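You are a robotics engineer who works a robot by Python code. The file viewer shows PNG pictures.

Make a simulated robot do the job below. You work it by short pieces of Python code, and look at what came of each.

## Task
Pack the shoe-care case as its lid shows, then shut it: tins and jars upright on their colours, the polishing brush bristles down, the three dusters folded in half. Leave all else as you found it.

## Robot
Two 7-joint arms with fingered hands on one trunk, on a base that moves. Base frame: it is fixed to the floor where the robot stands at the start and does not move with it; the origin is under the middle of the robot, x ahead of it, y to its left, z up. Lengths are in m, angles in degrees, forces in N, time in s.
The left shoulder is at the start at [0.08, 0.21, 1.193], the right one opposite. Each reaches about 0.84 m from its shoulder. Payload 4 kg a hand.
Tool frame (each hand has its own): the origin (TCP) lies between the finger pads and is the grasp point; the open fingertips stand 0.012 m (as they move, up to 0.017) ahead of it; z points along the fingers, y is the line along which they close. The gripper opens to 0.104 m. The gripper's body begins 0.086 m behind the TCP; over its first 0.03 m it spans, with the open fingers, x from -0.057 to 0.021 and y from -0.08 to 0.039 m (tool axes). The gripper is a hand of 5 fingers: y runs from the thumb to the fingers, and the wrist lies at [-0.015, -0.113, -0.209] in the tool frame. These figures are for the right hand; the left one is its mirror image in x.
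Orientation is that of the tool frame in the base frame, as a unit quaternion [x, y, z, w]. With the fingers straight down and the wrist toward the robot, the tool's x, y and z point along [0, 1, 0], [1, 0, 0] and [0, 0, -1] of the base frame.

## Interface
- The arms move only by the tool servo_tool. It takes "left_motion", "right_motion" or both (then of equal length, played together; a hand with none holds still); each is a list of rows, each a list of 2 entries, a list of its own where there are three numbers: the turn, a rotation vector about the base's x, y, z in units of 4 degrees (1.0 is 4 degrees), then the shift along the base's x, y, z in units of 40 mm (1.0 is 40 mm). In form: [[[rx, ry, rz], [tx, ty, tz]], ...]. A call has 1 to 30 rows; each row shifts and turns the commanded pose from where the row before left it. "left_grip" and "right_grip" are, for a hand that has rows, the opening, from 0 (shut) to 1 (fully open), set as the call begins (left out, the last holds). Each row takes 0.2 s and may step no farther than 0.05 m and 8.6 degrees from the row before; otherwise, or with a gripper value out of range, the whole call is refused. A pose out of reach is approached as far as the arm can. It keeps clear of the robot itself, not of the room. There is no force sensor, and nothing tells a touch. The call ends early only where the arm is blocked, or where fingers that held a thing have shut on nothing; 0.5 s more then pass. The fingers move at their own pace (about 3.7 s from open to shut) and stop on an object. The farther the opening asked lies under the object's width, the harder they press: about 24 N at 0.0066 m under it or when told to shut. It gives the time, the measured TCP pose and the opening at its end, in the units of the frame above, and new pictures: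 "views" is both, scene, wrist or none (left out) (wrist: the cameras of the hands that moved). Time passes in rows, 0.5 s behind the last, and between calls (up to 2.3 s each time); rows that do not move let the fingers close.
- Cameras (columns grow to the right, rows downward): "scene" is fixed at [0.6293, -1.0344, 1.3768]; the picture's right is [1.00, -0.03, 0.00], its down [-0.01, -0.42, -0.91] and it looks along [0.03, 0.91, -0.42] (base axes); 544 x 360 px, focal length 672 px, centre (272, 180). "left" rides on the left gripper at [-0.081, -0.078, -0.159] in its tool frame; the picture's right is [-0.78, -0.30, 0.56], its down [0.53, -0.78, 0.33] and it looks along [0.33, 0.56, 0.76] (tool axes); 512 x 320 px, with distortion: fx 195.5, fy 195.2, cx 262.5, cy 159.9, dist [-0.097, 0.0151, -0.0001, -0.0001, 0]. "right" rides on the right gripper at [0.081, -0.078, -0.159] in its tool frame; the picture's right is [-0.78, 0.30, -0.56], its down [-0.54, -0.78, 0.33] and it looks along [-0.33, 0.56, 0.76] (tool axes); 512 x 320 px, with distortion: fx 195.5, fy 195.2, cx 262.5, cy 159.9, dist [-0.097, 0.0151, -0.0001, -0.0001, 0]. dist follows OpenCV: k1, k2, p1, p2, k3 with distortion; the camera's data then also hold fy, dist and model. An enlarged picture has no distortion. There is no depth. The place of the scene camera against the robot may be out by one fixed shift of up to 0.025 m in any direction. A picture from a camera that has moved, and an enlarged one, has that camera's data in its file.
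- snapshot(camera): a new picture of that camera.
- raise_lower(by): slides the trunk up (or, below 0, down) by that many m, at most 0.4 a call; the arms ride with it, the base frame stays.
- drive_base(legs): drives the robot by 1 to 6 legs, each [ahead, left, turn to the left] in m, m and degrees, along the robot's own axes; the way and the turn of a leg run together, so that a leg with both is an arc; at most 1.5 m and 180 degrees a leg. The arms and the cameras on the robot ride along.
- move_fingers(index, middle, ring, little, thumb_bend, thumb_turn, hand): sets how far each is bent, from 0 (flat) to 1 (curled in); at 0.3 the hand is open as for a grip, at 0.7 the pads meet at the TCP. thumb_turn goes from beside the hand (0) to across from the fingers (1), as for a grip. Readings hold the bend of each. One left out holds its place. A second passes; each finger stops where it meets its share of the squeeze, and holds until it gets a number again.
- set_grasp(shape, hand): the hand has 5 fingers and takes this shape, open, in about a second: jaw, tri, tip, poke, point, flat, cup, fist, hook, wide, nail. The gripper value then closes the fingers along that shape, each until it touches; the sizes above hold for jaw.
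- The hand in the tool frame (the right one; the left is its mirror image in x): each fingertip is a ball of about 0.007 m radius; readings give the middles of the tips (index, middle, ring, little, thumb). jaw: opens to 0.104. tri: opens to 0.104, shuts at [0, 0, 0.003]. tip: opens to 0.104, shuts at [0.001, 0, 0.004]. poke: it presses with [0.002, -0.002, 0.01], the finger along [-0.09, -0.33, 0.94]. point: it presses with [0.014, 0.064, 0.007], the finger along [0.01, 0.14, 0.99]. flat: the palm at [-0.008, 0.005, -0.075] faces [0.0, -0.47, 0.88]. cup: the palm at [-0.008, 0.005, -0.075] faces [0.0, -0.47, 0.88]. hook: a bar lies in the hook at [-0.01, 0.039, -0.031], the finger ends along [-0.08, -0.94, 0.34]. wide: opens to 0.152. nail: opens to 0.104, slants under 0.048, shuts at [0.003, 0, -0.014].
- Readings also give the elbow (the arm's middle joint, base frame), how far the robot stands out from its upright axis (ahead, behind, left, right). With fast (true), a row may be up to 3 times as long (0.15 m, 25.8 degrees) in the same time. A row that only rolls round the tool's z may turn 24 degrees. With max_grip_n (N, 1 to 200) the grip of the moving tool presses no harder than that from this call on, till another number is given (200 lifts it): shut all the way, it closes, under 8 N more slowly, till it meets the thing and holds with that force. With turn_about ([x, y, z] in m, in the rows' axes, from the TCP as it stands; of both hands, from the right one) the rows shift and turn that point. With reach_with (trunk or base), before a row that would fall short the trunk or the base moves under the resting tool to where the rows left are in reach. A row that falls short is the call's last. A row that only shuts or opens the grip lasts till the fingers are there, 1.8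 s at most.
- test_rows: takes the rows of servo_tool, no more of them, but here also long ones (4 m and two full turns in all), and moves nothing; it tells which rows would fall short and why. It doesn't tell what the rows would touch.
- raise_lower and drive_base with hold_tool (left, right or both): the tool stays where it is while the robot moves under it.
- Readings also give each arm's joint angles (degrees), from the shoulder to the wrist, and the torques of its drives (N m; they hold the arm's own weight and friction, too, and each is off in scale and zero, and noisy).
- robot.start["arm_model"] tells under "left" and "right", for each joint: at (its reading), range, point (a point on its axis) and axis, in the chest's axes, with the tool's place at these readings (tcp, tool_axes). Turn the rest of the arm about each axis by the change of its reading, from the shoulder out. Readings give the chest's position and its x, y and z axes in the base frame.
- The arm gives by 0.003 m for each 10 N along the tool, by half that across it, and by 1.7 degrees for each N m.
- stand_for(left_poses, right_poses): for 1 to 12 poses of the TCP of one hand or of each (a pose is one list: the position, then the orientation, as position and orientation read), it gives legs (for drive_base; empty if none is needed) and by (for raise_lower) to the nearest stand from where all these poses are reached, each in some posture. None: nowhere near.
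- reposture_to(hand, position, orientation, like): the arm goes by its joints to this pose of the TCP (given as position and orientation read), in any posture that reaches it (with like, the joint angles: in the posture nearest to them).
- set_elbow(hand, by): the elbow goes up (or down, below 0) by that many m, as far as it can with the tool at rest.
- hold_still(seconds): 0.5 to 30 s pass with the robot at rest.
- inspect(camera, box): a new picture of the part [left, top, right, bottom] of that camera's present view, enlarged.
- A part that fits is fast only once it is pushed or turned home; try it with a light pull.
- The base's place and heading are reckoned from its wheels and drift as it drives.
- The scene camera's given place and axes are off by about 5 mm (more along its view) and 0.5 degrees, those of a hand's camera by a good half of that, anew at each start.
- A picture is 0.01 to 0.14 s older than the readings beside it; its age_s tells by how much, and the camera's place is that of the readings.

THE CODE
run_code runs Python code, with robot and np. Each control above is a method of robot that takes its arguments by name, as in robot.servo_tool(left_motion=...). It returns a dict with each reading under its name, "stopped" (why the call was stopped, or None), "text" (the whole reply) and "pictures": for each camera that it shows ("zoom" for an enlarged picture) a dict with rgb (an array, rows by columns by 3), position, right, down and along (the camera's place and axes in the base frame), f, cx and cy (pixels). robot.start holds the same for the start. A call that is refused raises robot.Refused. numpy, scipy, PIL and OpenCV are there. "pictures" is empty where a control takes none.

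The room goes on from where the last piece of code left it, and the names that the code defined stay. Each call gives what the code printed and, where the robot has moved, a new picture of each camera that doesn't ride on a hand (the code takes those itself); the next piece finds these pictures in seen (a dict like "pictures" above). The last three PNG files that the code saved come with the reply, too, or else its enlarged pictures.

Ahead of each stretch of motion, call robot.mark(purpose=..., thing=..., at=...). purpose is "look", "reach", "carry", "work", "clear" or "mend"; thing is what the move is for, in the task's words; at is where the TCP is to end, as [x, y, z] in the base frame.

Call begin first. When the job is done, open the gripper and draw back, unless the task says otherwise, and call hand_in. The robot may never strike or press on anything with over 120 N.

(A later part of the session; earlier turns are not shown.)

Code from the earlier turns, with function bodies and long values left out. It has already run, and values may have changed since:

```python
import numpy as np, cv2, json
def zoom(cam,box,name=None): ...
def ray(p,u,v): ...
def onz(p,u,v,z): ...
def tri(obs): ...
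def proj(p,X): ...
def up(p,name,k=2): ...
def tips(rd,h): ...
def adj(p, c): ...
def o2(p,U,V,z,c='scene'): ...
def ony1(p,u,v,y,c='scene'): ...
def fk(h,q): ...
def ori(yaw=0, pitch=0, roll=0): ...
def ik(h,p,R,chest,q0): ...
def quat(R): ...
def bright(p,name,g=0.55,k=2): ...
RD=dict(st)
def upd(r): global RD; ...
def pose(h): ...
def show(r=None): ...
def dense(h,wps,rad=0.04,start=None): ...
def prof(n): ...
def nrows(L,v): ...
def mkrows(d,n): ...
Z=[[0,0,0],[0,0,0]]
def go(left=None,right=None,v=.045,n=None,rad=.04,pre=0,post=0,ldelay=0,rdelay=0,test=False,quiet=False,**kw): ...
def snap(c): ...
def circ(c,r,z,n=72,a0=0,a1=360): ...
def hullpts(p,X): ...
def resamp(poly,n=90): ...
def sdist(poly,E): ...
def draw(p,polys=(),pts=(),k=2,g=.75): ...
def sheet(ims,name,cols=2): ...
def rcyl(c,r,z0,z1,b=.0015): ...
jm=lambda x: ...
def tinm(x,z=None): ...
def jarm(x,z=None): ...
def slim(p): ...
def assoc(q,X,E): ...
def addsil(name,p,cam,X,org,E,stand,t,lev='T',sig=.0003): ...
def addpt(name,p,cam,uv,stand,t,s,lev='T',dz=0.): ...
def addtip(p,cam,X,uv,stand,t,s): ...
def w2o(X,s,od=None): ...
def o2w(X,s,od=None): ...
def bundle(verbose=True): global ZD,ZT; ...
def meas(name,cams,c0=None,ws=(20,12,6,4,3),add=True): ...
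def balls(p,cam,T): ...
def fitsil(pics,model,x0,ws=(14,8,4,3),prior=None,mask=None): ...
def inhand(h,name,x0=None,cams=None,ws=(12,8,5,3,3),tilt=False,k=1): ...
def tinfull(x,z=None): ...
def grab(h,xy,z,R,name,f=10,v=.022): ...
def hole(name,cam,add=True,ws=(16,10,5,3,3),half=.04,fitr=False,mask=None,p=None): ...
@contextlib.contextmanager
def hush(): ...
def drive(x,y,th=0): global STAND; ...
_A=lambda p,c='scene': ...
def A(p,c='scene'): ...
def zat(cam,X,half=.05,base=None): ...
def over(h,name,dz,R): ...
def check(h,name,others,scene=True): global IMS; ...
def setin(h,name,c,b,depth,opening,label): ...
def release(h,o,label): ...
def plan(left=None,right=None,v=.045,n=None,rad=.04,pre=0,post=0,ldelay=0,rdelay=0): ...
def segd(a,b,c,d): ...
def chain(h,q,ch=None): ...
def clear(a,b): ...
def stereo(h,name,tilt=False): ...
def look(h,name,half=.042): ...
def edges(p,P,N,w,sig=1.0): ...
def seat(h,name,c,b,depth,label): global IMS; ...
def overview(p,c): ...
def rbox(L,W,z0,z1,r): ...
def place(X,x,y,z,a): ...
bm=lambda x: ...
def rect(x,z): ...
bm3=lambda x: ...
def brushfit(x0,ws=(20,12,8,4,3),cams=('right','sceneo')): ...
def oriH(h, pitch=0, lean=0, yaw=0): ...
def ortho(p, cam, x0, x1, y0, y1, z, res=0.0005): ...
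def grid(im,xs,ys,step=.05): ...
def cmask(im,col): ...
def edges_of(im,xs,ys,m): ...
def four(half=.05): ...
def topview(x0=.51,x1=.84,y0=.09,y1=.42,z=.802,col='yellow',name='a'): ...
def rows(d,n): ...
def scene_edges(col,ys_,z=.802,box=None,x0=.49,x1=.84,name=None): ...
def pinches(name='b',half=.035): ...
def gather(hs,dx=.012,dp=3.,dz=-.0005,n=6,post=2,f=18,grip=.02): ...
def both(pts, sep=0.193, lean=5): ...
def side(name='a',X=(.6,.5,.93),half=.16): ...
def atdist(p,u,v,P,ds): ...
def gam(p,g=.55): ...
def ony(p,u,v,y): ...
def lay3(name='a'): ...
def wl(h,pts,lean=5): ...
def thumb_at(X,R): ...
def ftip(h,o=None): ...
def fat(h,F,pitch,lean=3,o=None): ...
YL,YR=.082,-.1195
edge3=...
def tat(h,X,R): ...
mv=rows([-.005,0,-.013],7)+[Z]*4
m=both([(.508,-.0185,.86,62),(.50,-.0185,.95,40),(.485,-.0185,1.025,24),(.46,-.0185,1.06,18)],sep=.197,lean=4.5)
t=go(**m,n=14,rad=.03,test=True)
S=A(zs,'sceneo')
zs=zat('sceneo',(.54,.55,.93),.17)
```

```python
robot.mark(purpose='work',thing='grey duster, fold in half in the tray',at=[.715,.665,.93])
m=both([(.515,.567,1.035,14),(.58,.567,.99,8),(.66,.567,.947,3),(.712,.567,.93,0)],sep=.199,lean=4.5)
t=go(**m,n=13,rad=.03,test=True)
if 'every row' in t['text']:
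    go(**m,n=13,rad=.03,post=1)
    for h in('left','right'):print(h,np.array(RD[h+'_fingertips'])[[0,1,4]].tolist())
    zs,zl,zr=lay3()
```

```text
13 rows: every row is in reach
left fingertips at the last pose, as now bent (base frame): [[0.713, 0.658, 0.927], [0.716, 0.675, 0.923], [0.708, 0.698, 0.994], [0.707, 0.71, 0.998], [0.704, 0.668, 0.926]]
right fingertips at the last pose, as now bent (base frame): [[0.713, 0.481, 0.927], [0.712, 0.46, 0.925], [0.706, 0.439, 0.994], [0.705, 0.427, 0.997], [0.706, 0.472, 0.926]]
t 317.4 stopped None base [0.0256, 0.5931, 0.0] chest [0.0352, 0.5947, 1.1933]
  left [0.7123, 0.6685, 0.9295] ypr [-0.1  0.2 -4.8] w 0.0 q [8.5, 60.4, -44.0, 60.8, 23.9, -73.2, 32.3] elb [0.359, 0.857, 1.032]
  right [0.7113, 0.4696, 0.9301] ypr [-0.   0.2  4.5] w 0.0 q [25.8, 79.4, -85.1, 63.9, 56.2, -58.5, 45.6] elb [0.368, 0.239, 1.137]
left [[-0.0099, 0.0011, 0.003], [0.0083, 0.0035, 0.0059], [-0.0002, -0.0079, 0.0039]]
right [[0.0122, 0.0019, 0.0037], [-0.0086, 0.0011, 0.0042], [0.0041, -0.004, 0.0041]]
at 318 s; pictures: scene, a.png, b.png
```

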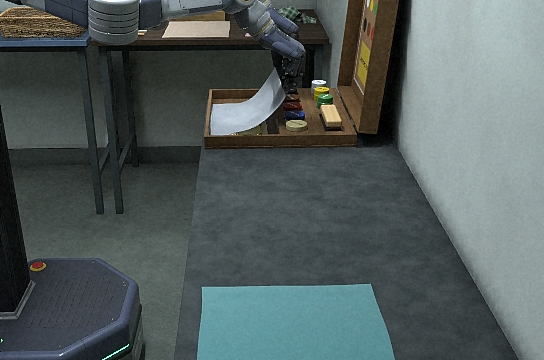

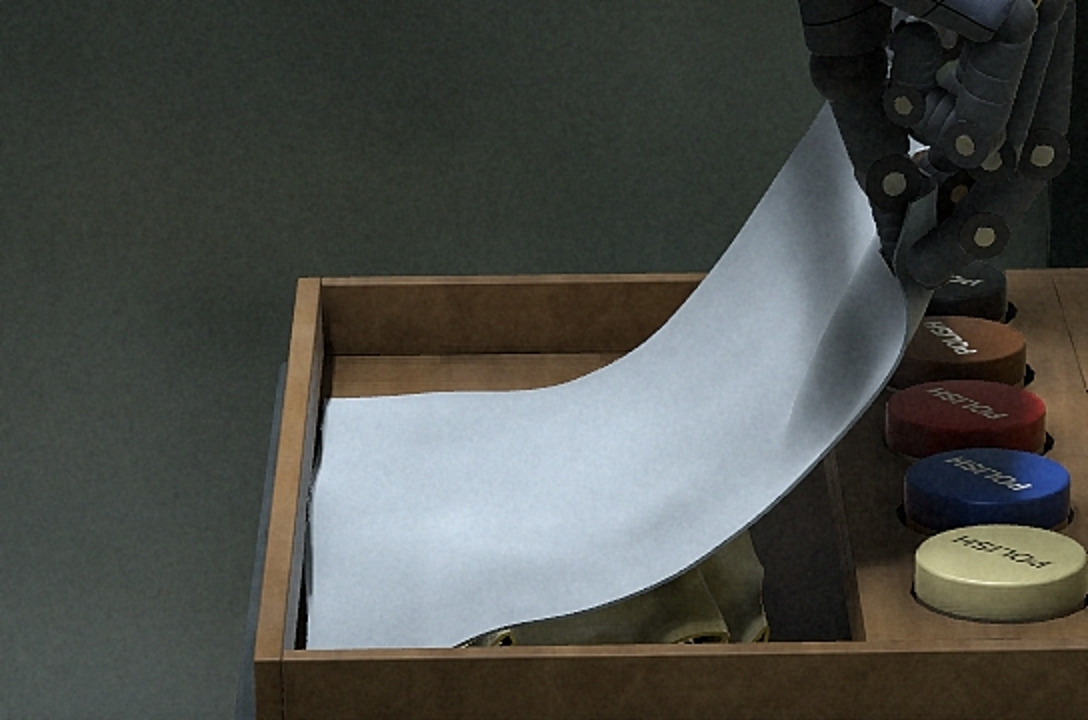

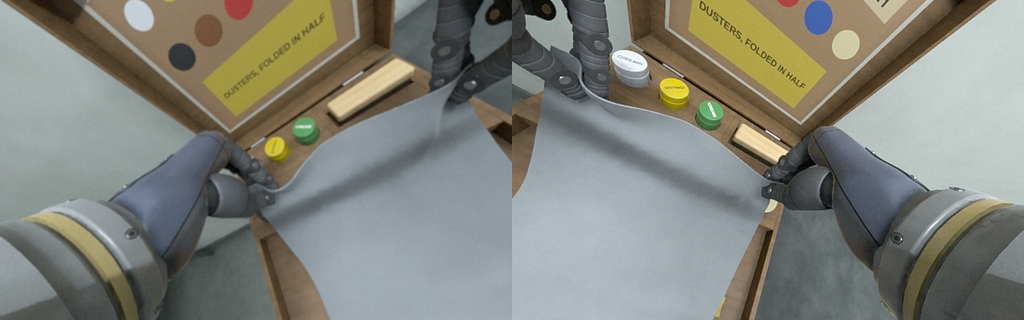

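```python
m=both([(.727,.568,.927,0),(.712,.568,.904,1),(.688,.568,.904,5),(.65,.568,.902,10),(.612,.568,.878,14),(.59,.568,.853,16)],sep=.2,lean=4.5)
go(**m,n=14,rad=.008)
zs,zl,zr=lay3();topview(.5,.72,.39,.76,.816,None,'c')
```

```text
t 320.7 stopped None base [0.0256, 0.5931, 0.0] chest [0.0337, 0.5946, 1.1934]
  left [0.5895, 0.6683, 0.854] ypr [ 0.1 15.7 -4.2] w 0.0 q [27.2, 23.6, -59.3, 96.5, -7.6, -62.8, 40.1] elb [0.201, 0.871, 0.915]
  right [0.5895, 0.4675, 0.8527] ypr [-0.1 15.8  4.4] w 0.0 q [48.3, 59.3, -103.0, 99.3, 8.2, -56.4, 75.7] elb [0.27, 0.178, 1.044]
at 321 s; pictures: scene, a.png, b.png, c.png
```

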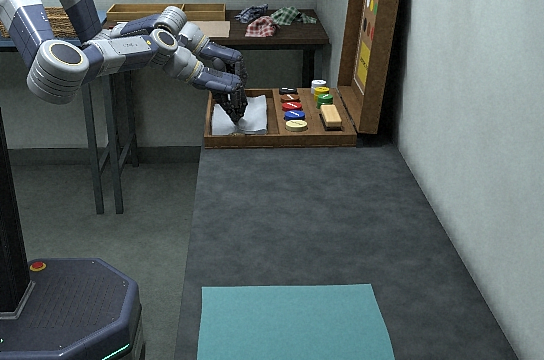

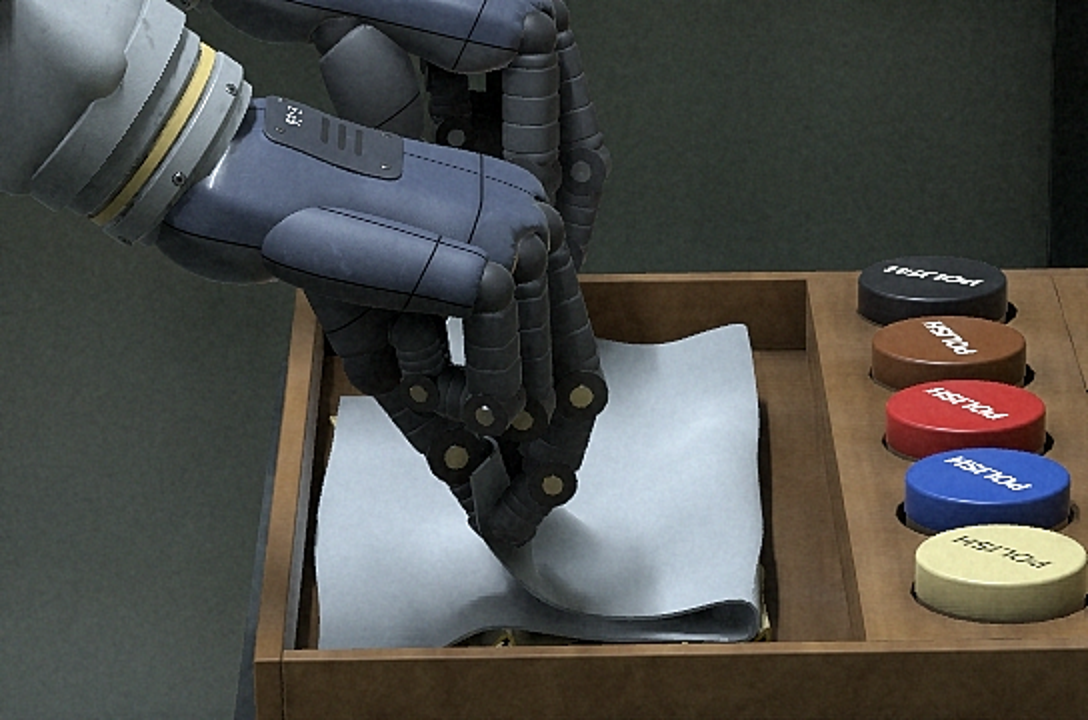

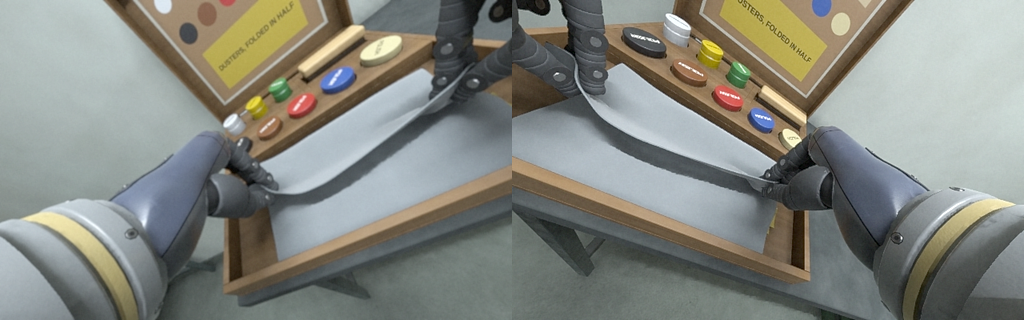

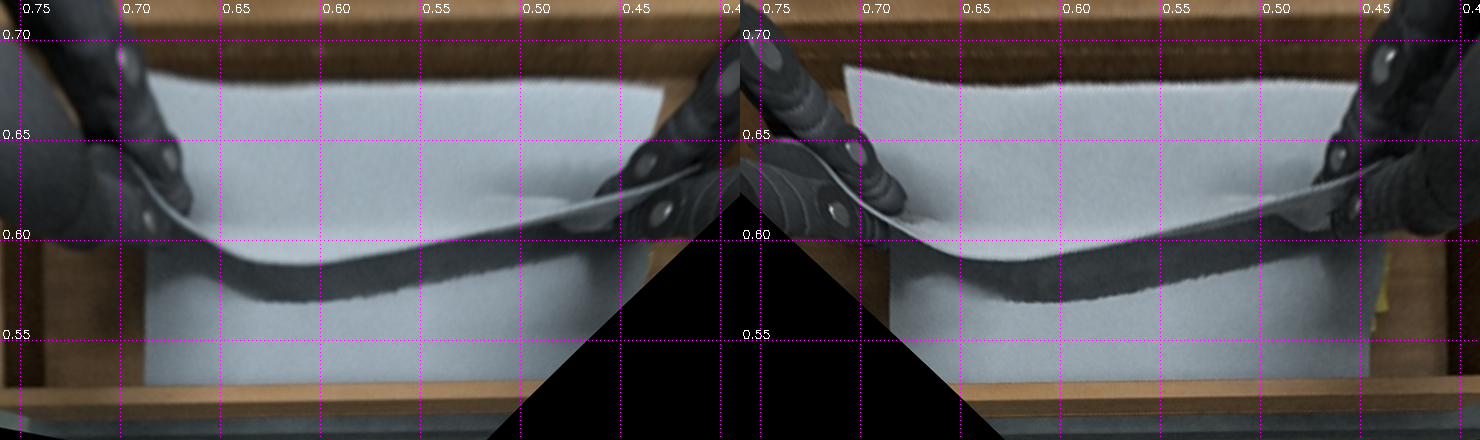

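```python
go(**both([(.574,.567,.843,18),(.56,.567,.836,20)],sep=.201,lean=4.5),n=4)
for h in('left','right'):print(tips(RD,h)[[0,1,4]])
zs,zl,zr=lay3()
za=zat('right',(.57,.66,.825),.06);zb=zat('left',(.57,.465,.825),.06)
sheet([gam(za,.7)['rgb'],gam(zb,.7)['rgb']],'c',2)
```

```text
t 322.0 stopped None base [0.0256, 0.5931, 0.0] chest [0.0334, 0.5945, 1.1945]
  left [0.5603, 0.6664, 0.836] ypr [ 0.1 20.1 -4.6] w 0.0 q [35.9, 10.2, -64.4, 100.3, -18.1, -53.5, 37.3] elb [0.136, 0.846, 0.898]
  right [0.5601, 0.4668, 0.8367] ypr [ 0.  19.9  4.4] w 0.0 q [55.0, 53.4, -110.5, 103.5, -6.0, -56.0, 80.7] elb [0.237, 0.174, 1.021]
[[0.5621 0.6563 0.8343]
 [0.5658 0.6742 0.831 ]
 [0.5542 0.6659 0.8297]]
[[0.5628 0.4793 0.8348]
 [0.5614 0.4584 0.8321]
 [0.5567 0.4692 0.8308]]
at 322 s; pictures: scene, a.png, b.png, c.png
```

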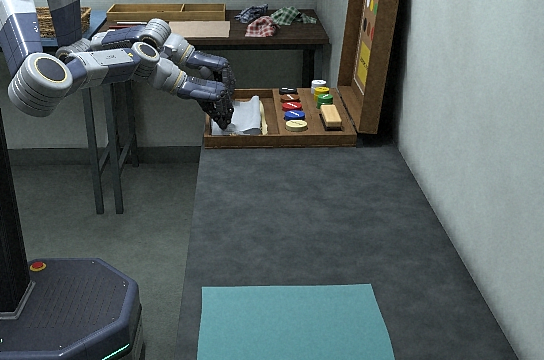

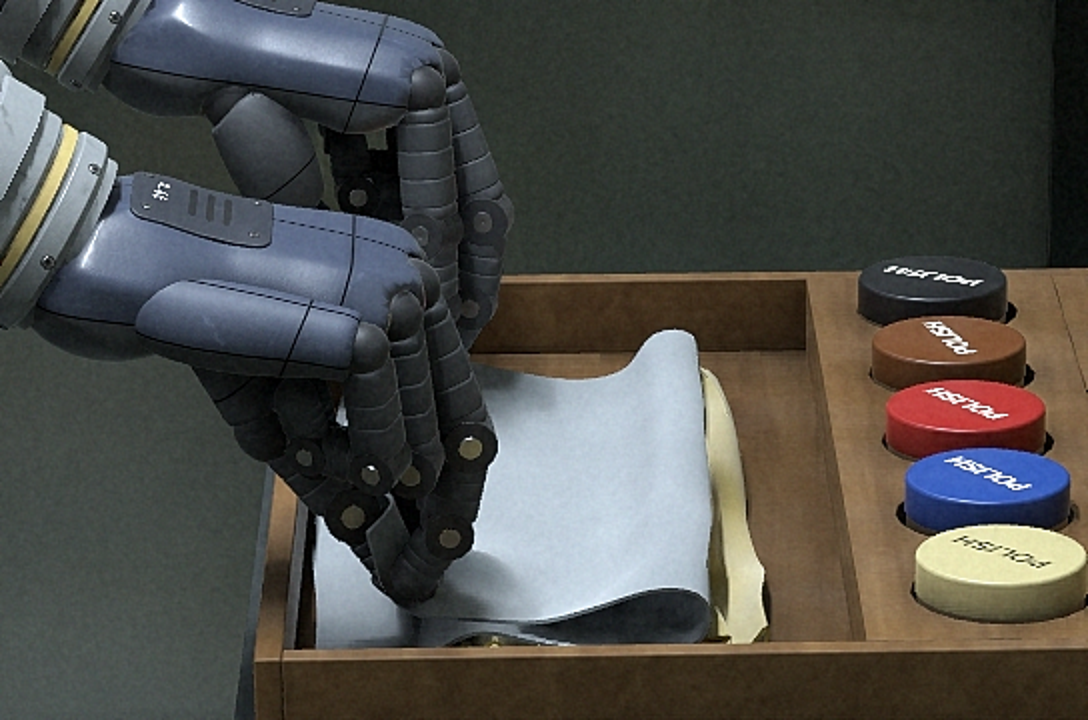

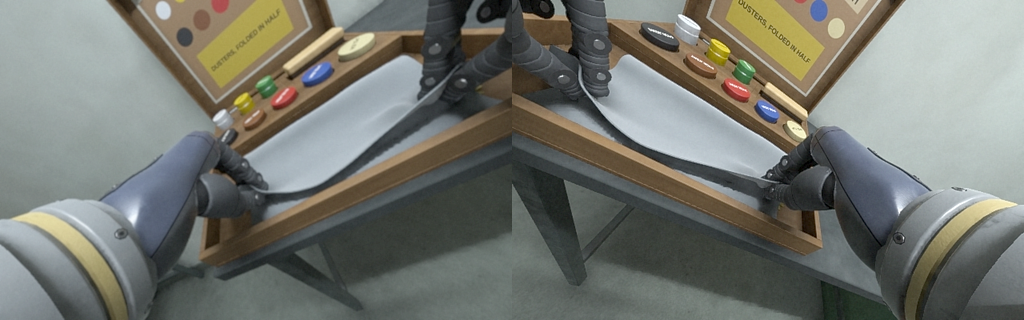

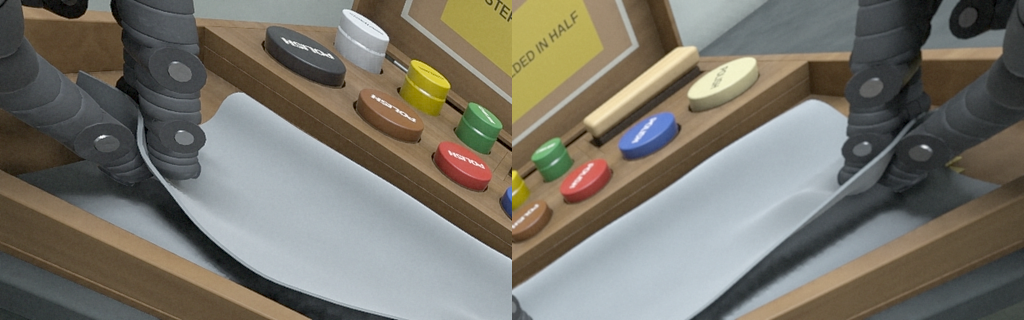

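```python
robot.mark(purpose='clear',thing='grey duster',at=[.56,.667,.868])
go(**both([(.562,.567,.866,14)],sep=.202,lean=4),n=6,pre=2,left_grip=.76,right_grip=.76)
for h in('left','right'):print(tips(RD,h)[[0,1,4]])
zs,zl,zr=lay3()
za=zat('right',(.57,.66,.825),.06);zb=zat('left',(.57,.465,.825),.06)
sheet([gam(za,.7)['rgb'],gam(zb,.7)['rgb']],'c',2)
```

```text
t 325.1 stopped None base [0.0256, 0.5931, 0.0] chest [0.0337, 0.5945, 1.1942]
  left [0.5611, 0.6687, 0.8658] ypr [ 0.1 14.1 -4.1] w 0.0808 q [29.7, 20.8, -61.3, 102.9, -8.0, -68.2, 38.4] elb [0.187, 0.8691, 0.91]
  right [0.5615, 0.4656, 0.8659] ypr [ 0.2 14.4  4.1] w 0.0804 q [51.3, 60.5, -104.3, 105.9, 10.1, -60.6, 75.2] elb [0.261, 0.168, 1.051]
[[0.6068 0.6593 0.8742]
 [0.6065 0.678  0.8728]
 [0.5151 0.669  0.851 ]]
[[0.6082 0.4754 0.8744]
 [0.607  0.4583 0.8724]
 [0.5155 0.4657 0.8507]]
at 325 s; pictures: scene, a.png, b.png, c.png
```

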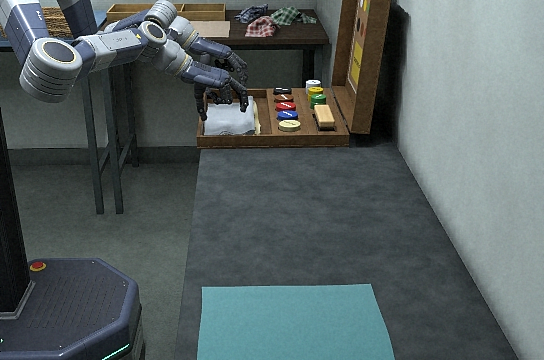

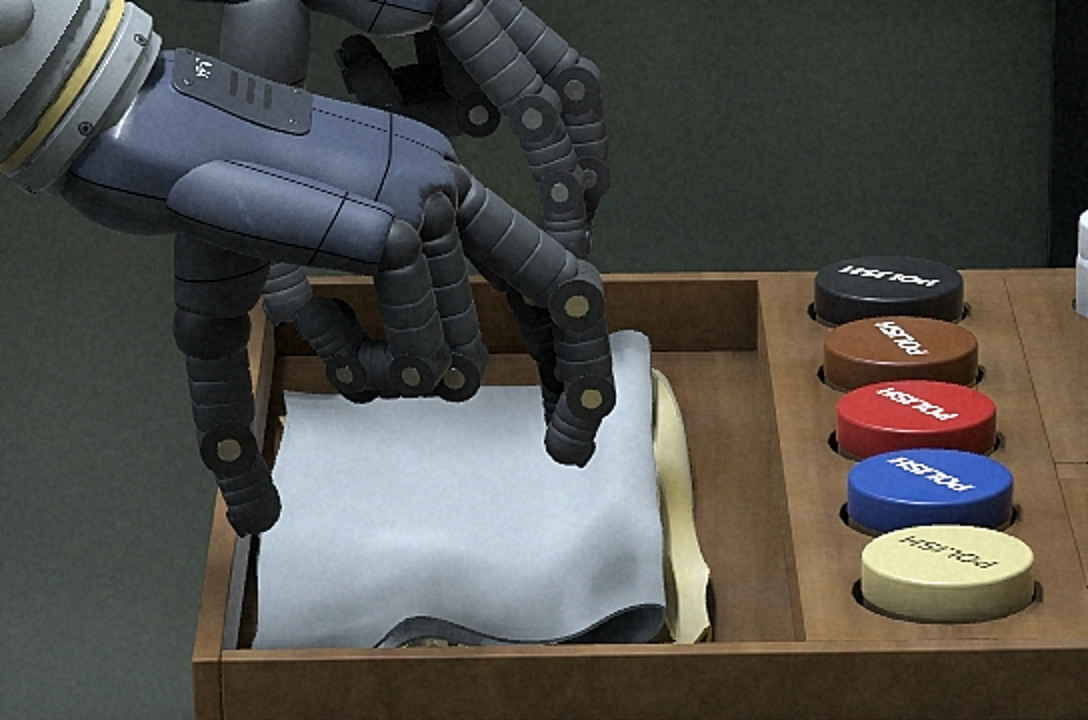

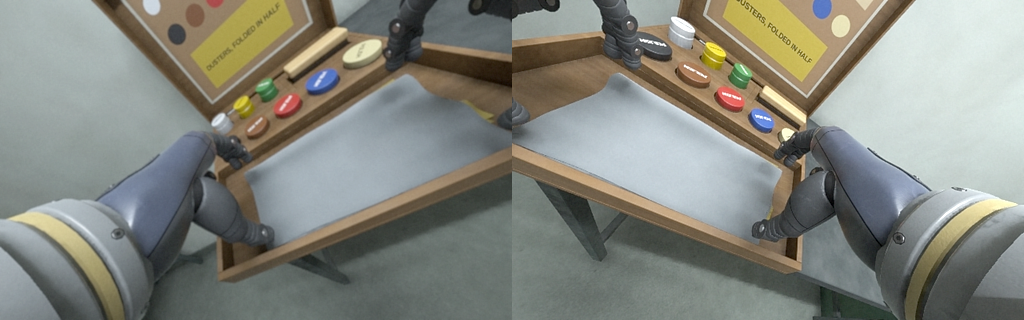

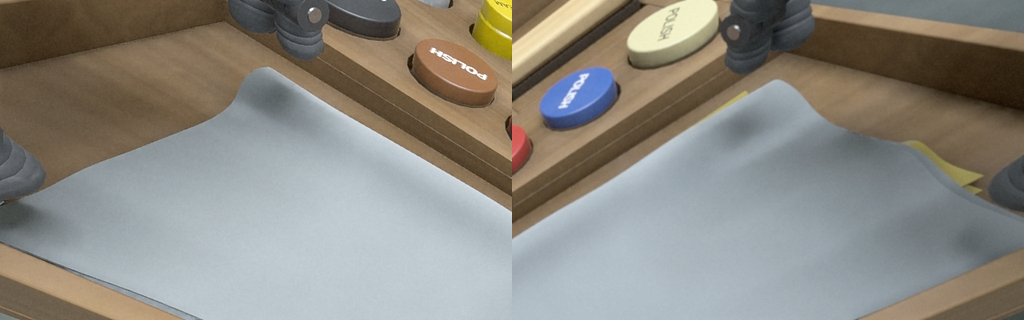

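```python
S=A(zs,'sceneo');print(onz(S,758/2,281/2,ZD),onz(S,193/2,661/2,ZD))
robot.mark(purpose='reach',thing='teal duster',at=[.54,-.186,.79])
go(**both([(.555,.567,.895,24)],sep=.202,lean=3),n=4,quiet=True)
drive(0.005,-0.262,0.3)
sheet([draw(snap('left'),k=1),draw(snap('right'),k=1)],'a',2);topview(.48,.84,-.47,-.11,.802,None,'b')
print(scene_edges('teal',[-.19,-.25,-.29]))
```

```text
[0.6698 0.7474 0.8324] [0.5017 0.395  0.8324]
t 331.1 stopped None base [-0.0008, -0.2596, -0.8] chest [0.0032, -0.2614, 1.1931]
  left [0.5263, -0.1953, 0.8949] ypr [-1.  23.9 -3.1] w 0.0792 q [33.1, 13.4, -63.9, 108.8, -19.2, -61.7, 37.1] elb [0.125, -0.005, 0.899]
  right [0.5233, -0.3965, 0.8949] ypr [-0.7 23.9  3.1] w 0.0804 q [54.5, 57.9, -107.5, 112.1, -4.6, -63.4, 79.9] elb [0.209, -0.695, 1.039]
[(0.5658, 0.8073), (0.5498, 0.8093), (0.5493, 0.8108)]
at 331 s; pictures: scene, a.png, b.png
```

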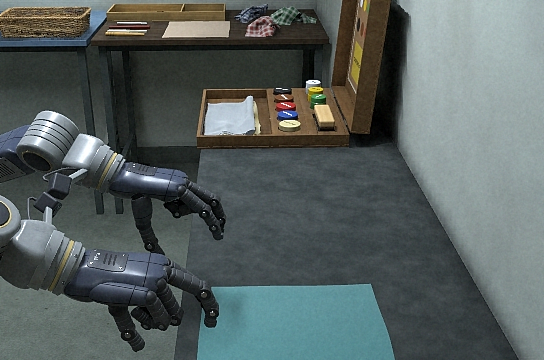

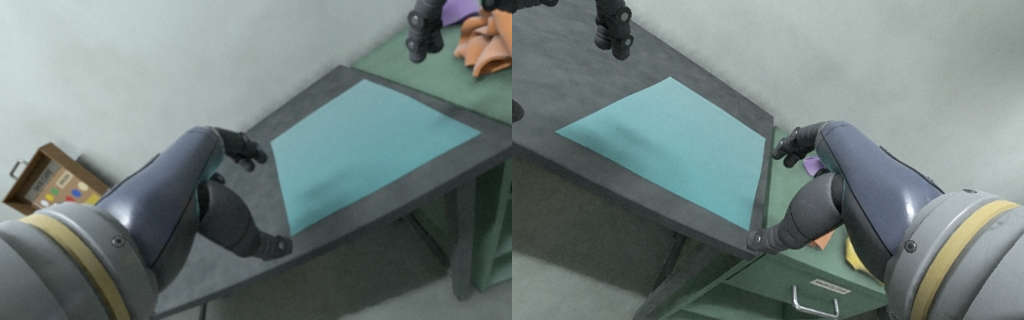

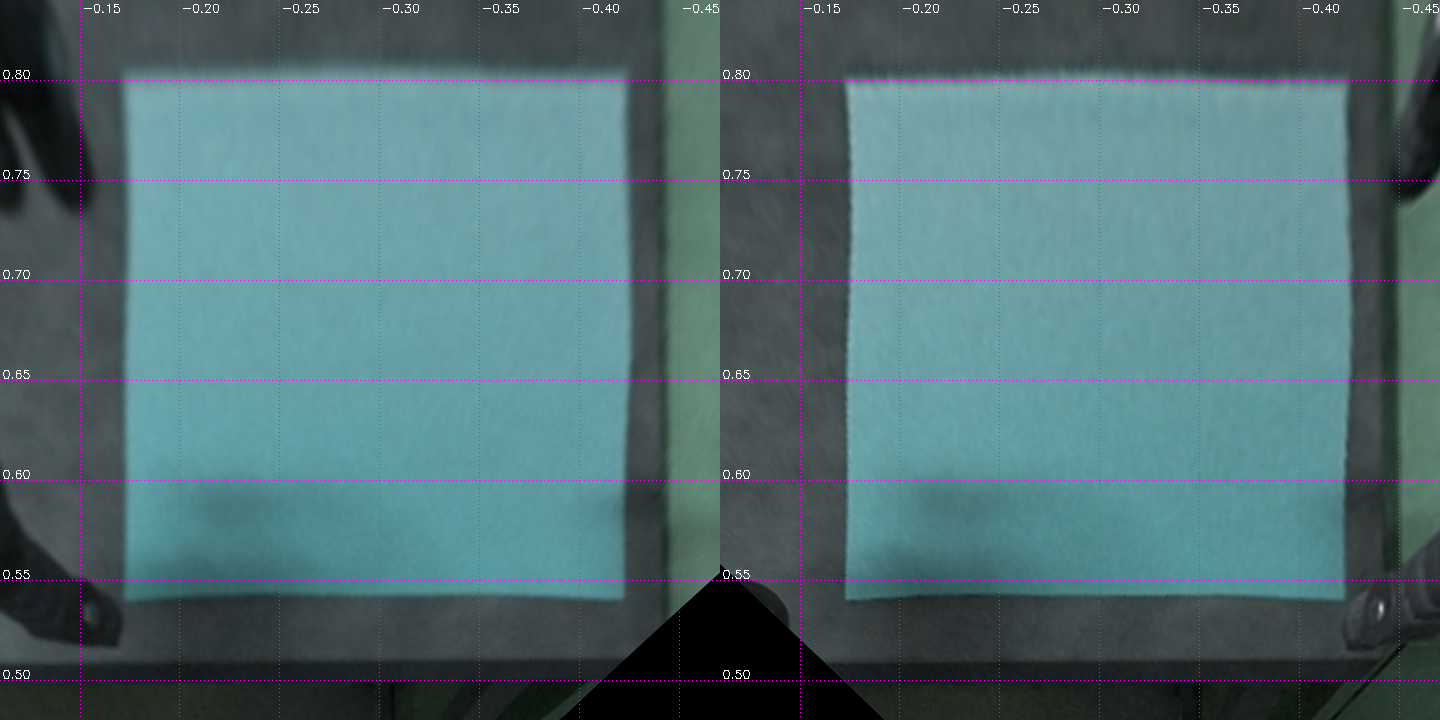

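```python
YL,YR=-.1965,-.3985
robot.mark(purpose='reach',thing='teal duster',at=[.537,YL,.79])
m={h:[fat(h,(.58,y,.84),24),fat(h,(.581,y,.8042),24)] for h,y in(('left',YL),('right',YR))}
go(**m,n=6,rad=.015)
print([m[h][-1][0].round(4) for h in m])
tp={h:tips(RD,h)[[0,1,4]] for h in m};print(tp)
defl=[pose(h)[0][2]-m[h][-1][0][2] for h in m];print(defl)
if min(defl)>.0015:
    robot.mark(purpose='work',thing='teal duster, slide its edge past the table edge',at=[.475,YL,.79])
    mv=rows([-.004,0,-.0006],1)+rows([-.054,0,0],6)+rows([-.004,0,0],1)
    upd(robot.servo_tool(left_motion=mv,right_motion=mv));show()
    for h in('left','right'):print(tips(RD,h)[[0,1,4]])
b=zat('left',(.505,YR,.795),.06);c=zat('right',(.505,YL,.795),.06);up(gam(b,.8),'a');up(gam(c,.8),'b');up(zat('sceneo',(.51,-.2,.80),.06),'c')
```

```text
t 332.7 stopped None base [-0.0009, -0.2597, -0.8] chest [0.0009, -0.2623, 1.1933]
  left [0.5363, -0.1972, 0.7918] ypr [ 0.1 24.5 -2.8] w 0.0792 q [35.9, 4.4, -63.1, 92.0, -31.6, -40.7, 44.3] elb [0.084, -0.03, 0.894]
  right [0.536, -0.4003, 0.7916] ypr [-0.3 24.4  3.1] w 0.0812 q [56.1, 47.5, -115.3, 95.0, -21.4, -49.9, 88.7] elb [0.187, -0.672, 0.997]
[array([ 0.5374, -0.1965,  0.7888]), array([ 0.5367, -0.3995,  0.7892])]
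{'left': array([[ 0.5798, -0.2065,  0.808 ],
       [ 0.5817, -0.1885,  0.8069],
       [ 0.4937, -0.1968,  0.769 ]]), 'right': array([[ 0.5807, -0.391 ,  0.8079],
       [ 0.5813, -0.4096,  0.8088],
       [ 0.4934, -0.3999,  0.7686]])}
[np.float64(0.0029931795373747683), np.float64(0.0024489778112821714)]
t 334.8 stopped None base [-0.0008, -0.2596, -0.8] chest [0.0022, -0.2623, 1.1933]
  left [0.4772, -0.197, 0.7918] ypr [ 0.  24.8 -2.8] w 0.0796 q [37.9, -17.0, -53.3, 101.2, -34.4, -31.2, 26.8] elb [-0.005, -0.1, 0.91]
  right [0.4765, -0.4005, 0.7921] ypr [-0.1 24.9  3.1] w 0.082 q [67.2, 46.1, -128.0, 104.6, -30.0, -54.5, 91.8] elb [0.148, -0.687, 0.994]
[[ 0.5206 -0.2063  0.8083]
 [ 0.5225 -0.1884  0.8071]
 [ 0.4348 -0.1966  0.7687]]
[[ 0.5193 -0.3923  0.8068]
 [ 0.5211 -0.4077  0.8076]
 [ 0.4341 -0.4002  0.7688]]
at 335 s; pictures: scene, a.png, b.png, c.png
```

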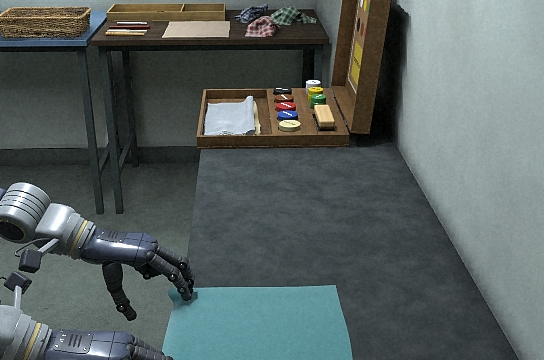

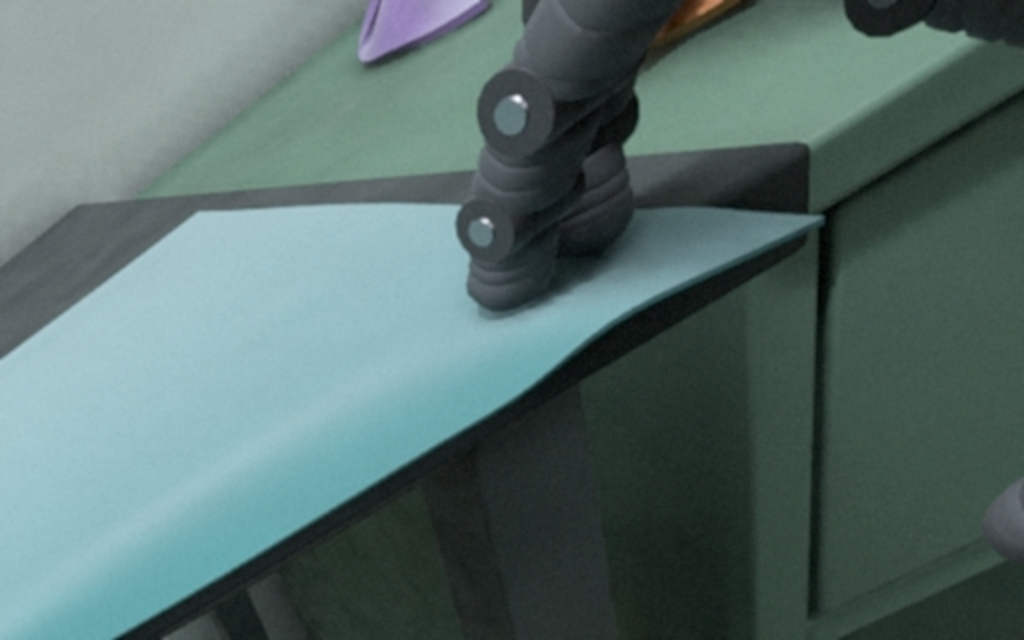

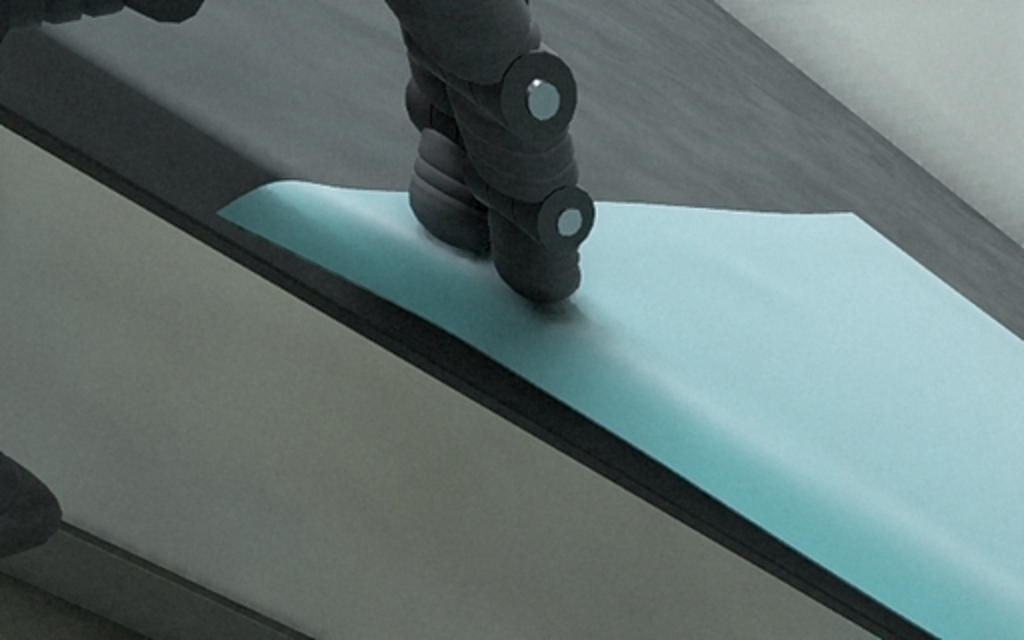

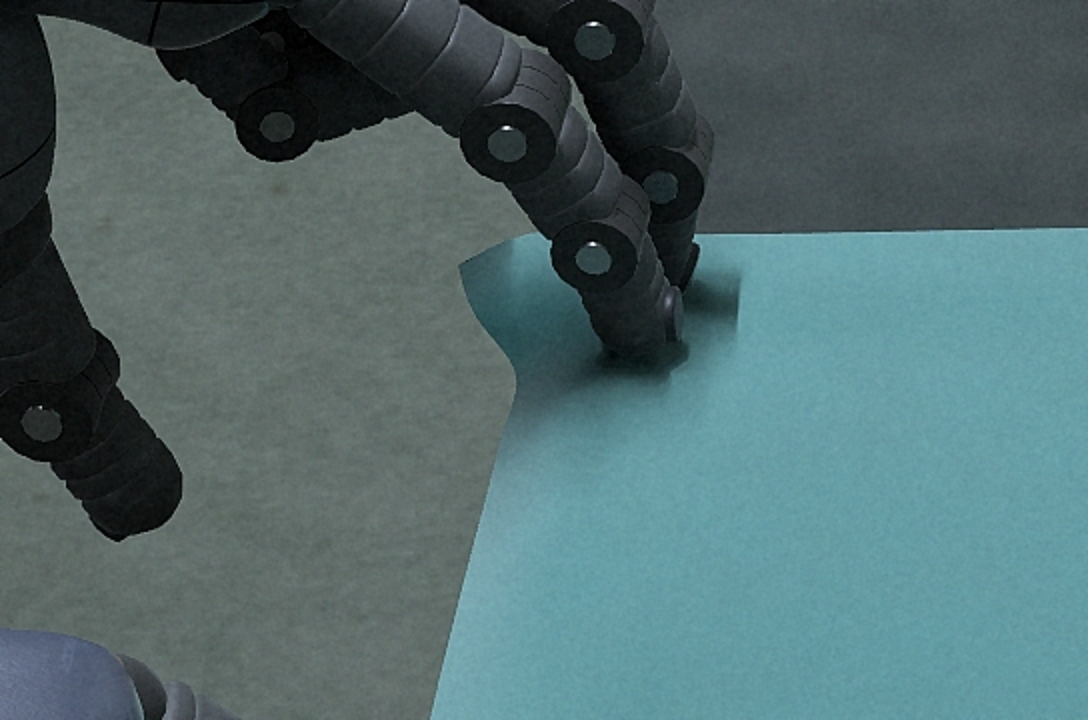

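```python
zc=zat('sceneo',(.51,-.2,.80),.06);S=A(zc,'sceneo')
print('thumb front',ony(S,183/2,485/2,-.1966),'table edge',onz(S,621/2,20/2,.8006),onz(S,597/2,180/2,.8006))
robot.mark(purpose='reach',thing='teal duster, pinch its two near corners',at=[.503,YL,.815])
off=np.array([.0025,0,.004])
m={h:[(np.array([x,y,z])+off,oriH(h,pt,3)) for x,z,pt in((.476,.80,32),(.487,.798,55),(.503,.796,75))] for h,y in(('left',YL),('right',YR))}
t=go(**m,n=10,rad=.01,test=True)
if 'every row' in t['text']:
    go(**m,n=10,rad=.01,left_grip=.46,right_grip=.46)
    for h in('left','right'):print(tips(RD,h)[[0,1,4]])
    b=zat('left',(.497,YR,.78),.035);c=zat('right',(.497,YL,.78),.035);up(gam(b,.6),'a');up(gam(c,.6),'b');zc=zat('sceneo',(.50,-.2,.79),.05);up(gam(zc,.8),'c')
```

```text
thumb front [ 0.4489 -0.1966  0.774 ] table edge [ 0.5143 -0.0974  0.8006] [ 0.5145 -0.1486  0.8006]
10 rows: every row is in reach
left fingertips at the last pose, as now bent (base frame): [[0.519, -0.205, 0.839], [0.521, -0.188, 0.84], [0.449, -0.169, 0.804], [0.443, -0.157, 0.804], [0.493, -0.197, 0.749]]
right fingertips at the last pose, as now bent (base frame): [[0.521, -0.388, 0.838], [0.521, -0.405, 0.84], [0.45, -0.426, 0.805], [0.444, -0.437, 0.805], [0.494, -0.398, 0.749]]
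t 340.7 stopped None base [-0.0008, -0.2597, -0.8] chest [0.0026, -0.2621, 1.1927]
  left [0.5037, -0.197, 0.7964] ypr [-0.6 74.1 -2.6] w 0.0476 q [-80.9, -5.3, 42.5, 60.0, -140.1, -63.9, 149.5] elb [0.064, -0.013, 0.895]
  right [0.5049, -0.3981, 0.7966] ypr [ 1.1 74.   1.9] w 0.0472 q [58.5, 29.7, -131.7, 63.1, -101.5, -80.1, 145.2] elb [0.147, -0.618, 0.939]
[[ 0.5152 -0.2064  0.8252]
 [ 0.5166 -0.1883  0.8253]
 [ 0.4971 -0.1977  0.7644]]
[[ 0.5165 -0.3886  0.8253]
 [ 0.518  -0.4065  0.8251]
 [ 0.4984 -0.3982  0.7656]]
at 341 s; pictures: scene, a.png, b.png, c.png
```

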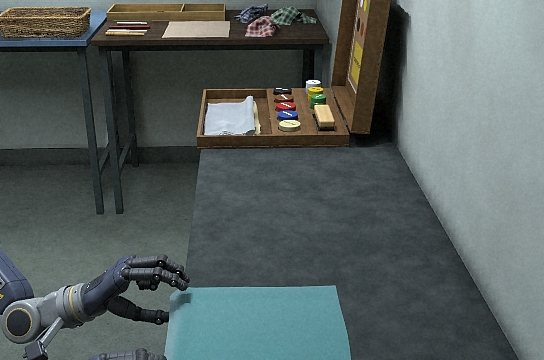

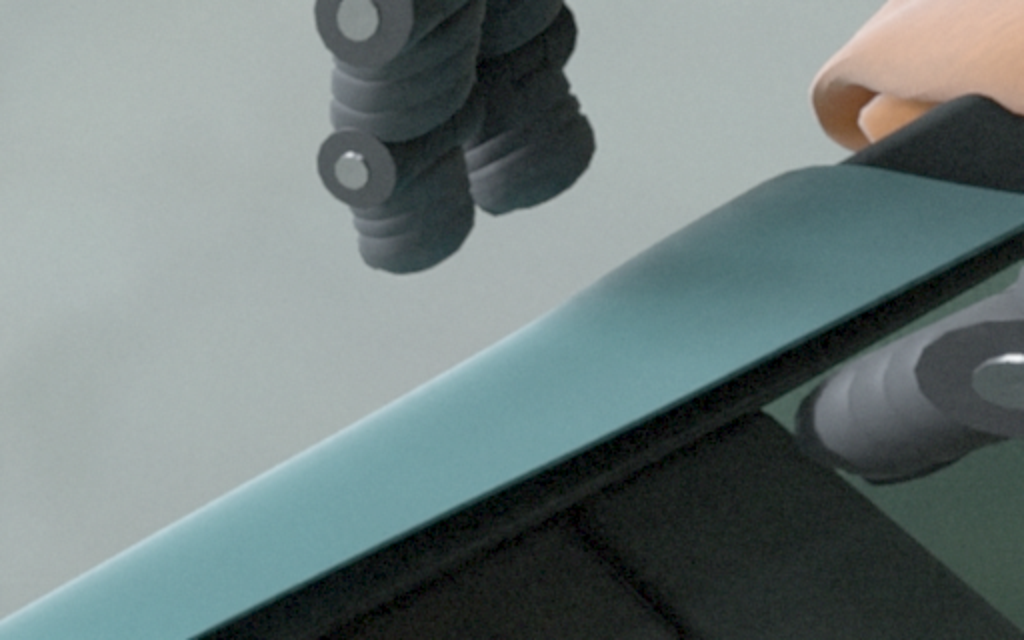

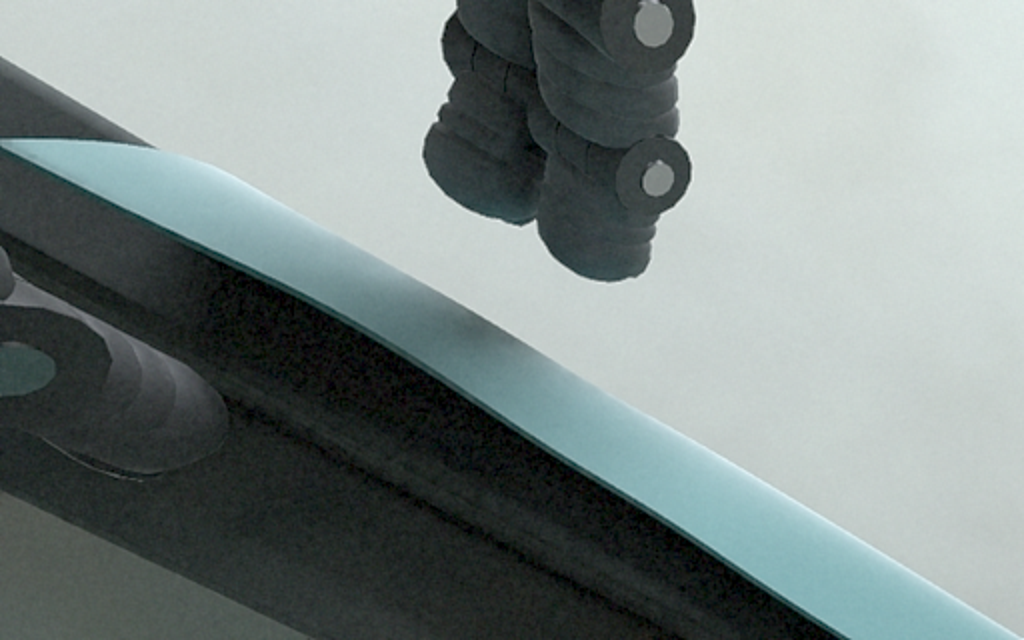

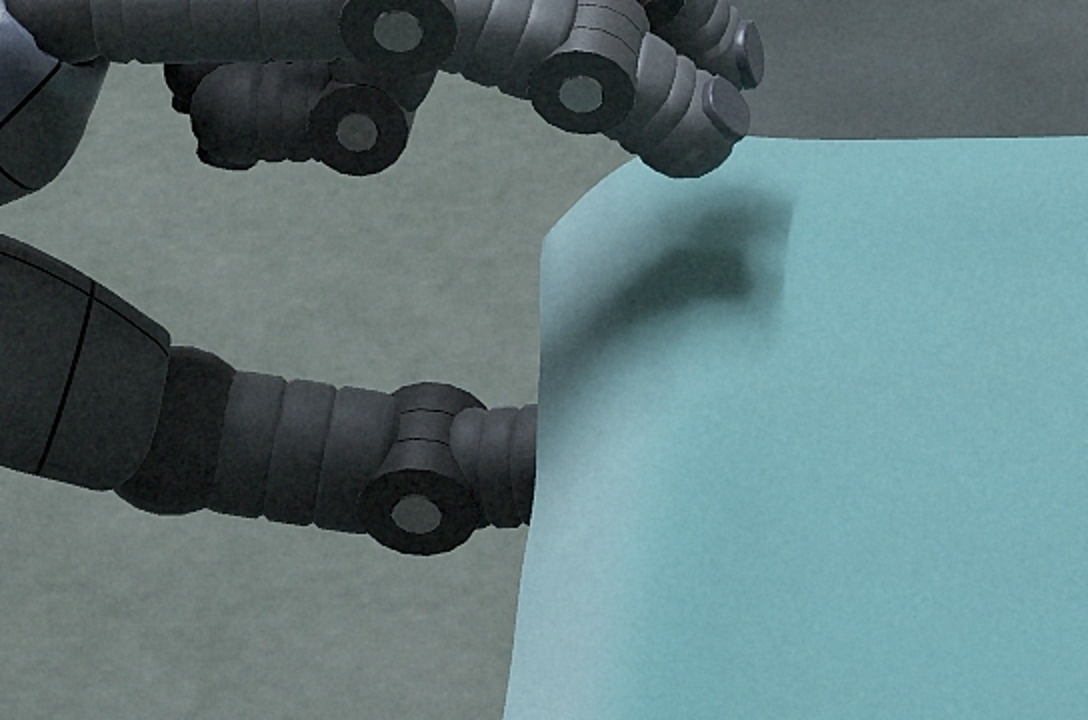

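```python
m={'left':[tat('left',(x,YL,z),oriH('left',74,3)) for x,z in((.502,.772),(.502,.783),(.498,.794),(.497,.797),(.503,.798))],
   'right':[tat('right',(x,YR,z),oriH('right',74,3)) for x,z in((.503,.768),(.502,.774),(.495,.785),(.492,.796),(.5025,.7975))]}
t=go(**m,n=7,rad=.003,test=True)
if 'every row' in t['text']:
    go(**m,n=7,rad=.003)
    for h in('left','right'):print(tips(RD,h)[[0,1,4]])
    b=zat('left',(.497,YR,.80),.035);c=zat('right',(.497,YL,.80),.035);up(gam(b,.6),'a');up(gam(c,.6),'b');zc=zat('sceneo',(.50,-.2,.80),.05);up(gam(zc,.8),'c')
```

```text
7 rows: every row is in reach
left fingertips at the last pose, as now bent (base frame): [[0.521, -0.203, 0.859], [0.522, -0.186, 0.859], [0.456, -0.167, 0.838], [0.449, -0.155, 0.838], [0.503, -0.195, 0.798]]
right fingertips at the last pose, as now bent (base frame): [[0.52, -0.389, 0.857], [0.521, -0.407, 0.857], [0.454, -0.426, 0.836], [0.449, -0.437, 0.837], [0.502, -0.398, 0.798]]
t 343.0 stopped None base [-0.0008, -0.2597, -0.8] chest [0.0027, -0.2621, 1.1927]
  left [0.5092, -0.1954, 0.8295] ypr [-0.3 74.1 -2.8] w 0.0476 q [-80.0, -8.4, 40.1, 69.0, -135.1, -59.4, 144.1] elb [0.061, 0.003, 0.898]
  right [0.5081, -0.3979, 0.8279] ypr [-0.9 74.   4. ] w 0.0472 q [61.3, 33.1, -133.3, 71.6, -99.3, -77.9, 140.8] elb [0.148, -0.634, 0.949]
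[[ 0.5207 -0.2047  0.8583]
 [ 0.5221 -0.1867  0.8584]
 [ 0.5027 -0.1961  0.7975]]
[[ 0.5197 -0.3886  0.8567]
 [ 0.5212 -0.4066  0.8563]
 [ 0.5016 -0.3977  0.7969]]
at 343 s; pictures: scene, a.png, b.png, c.png
```

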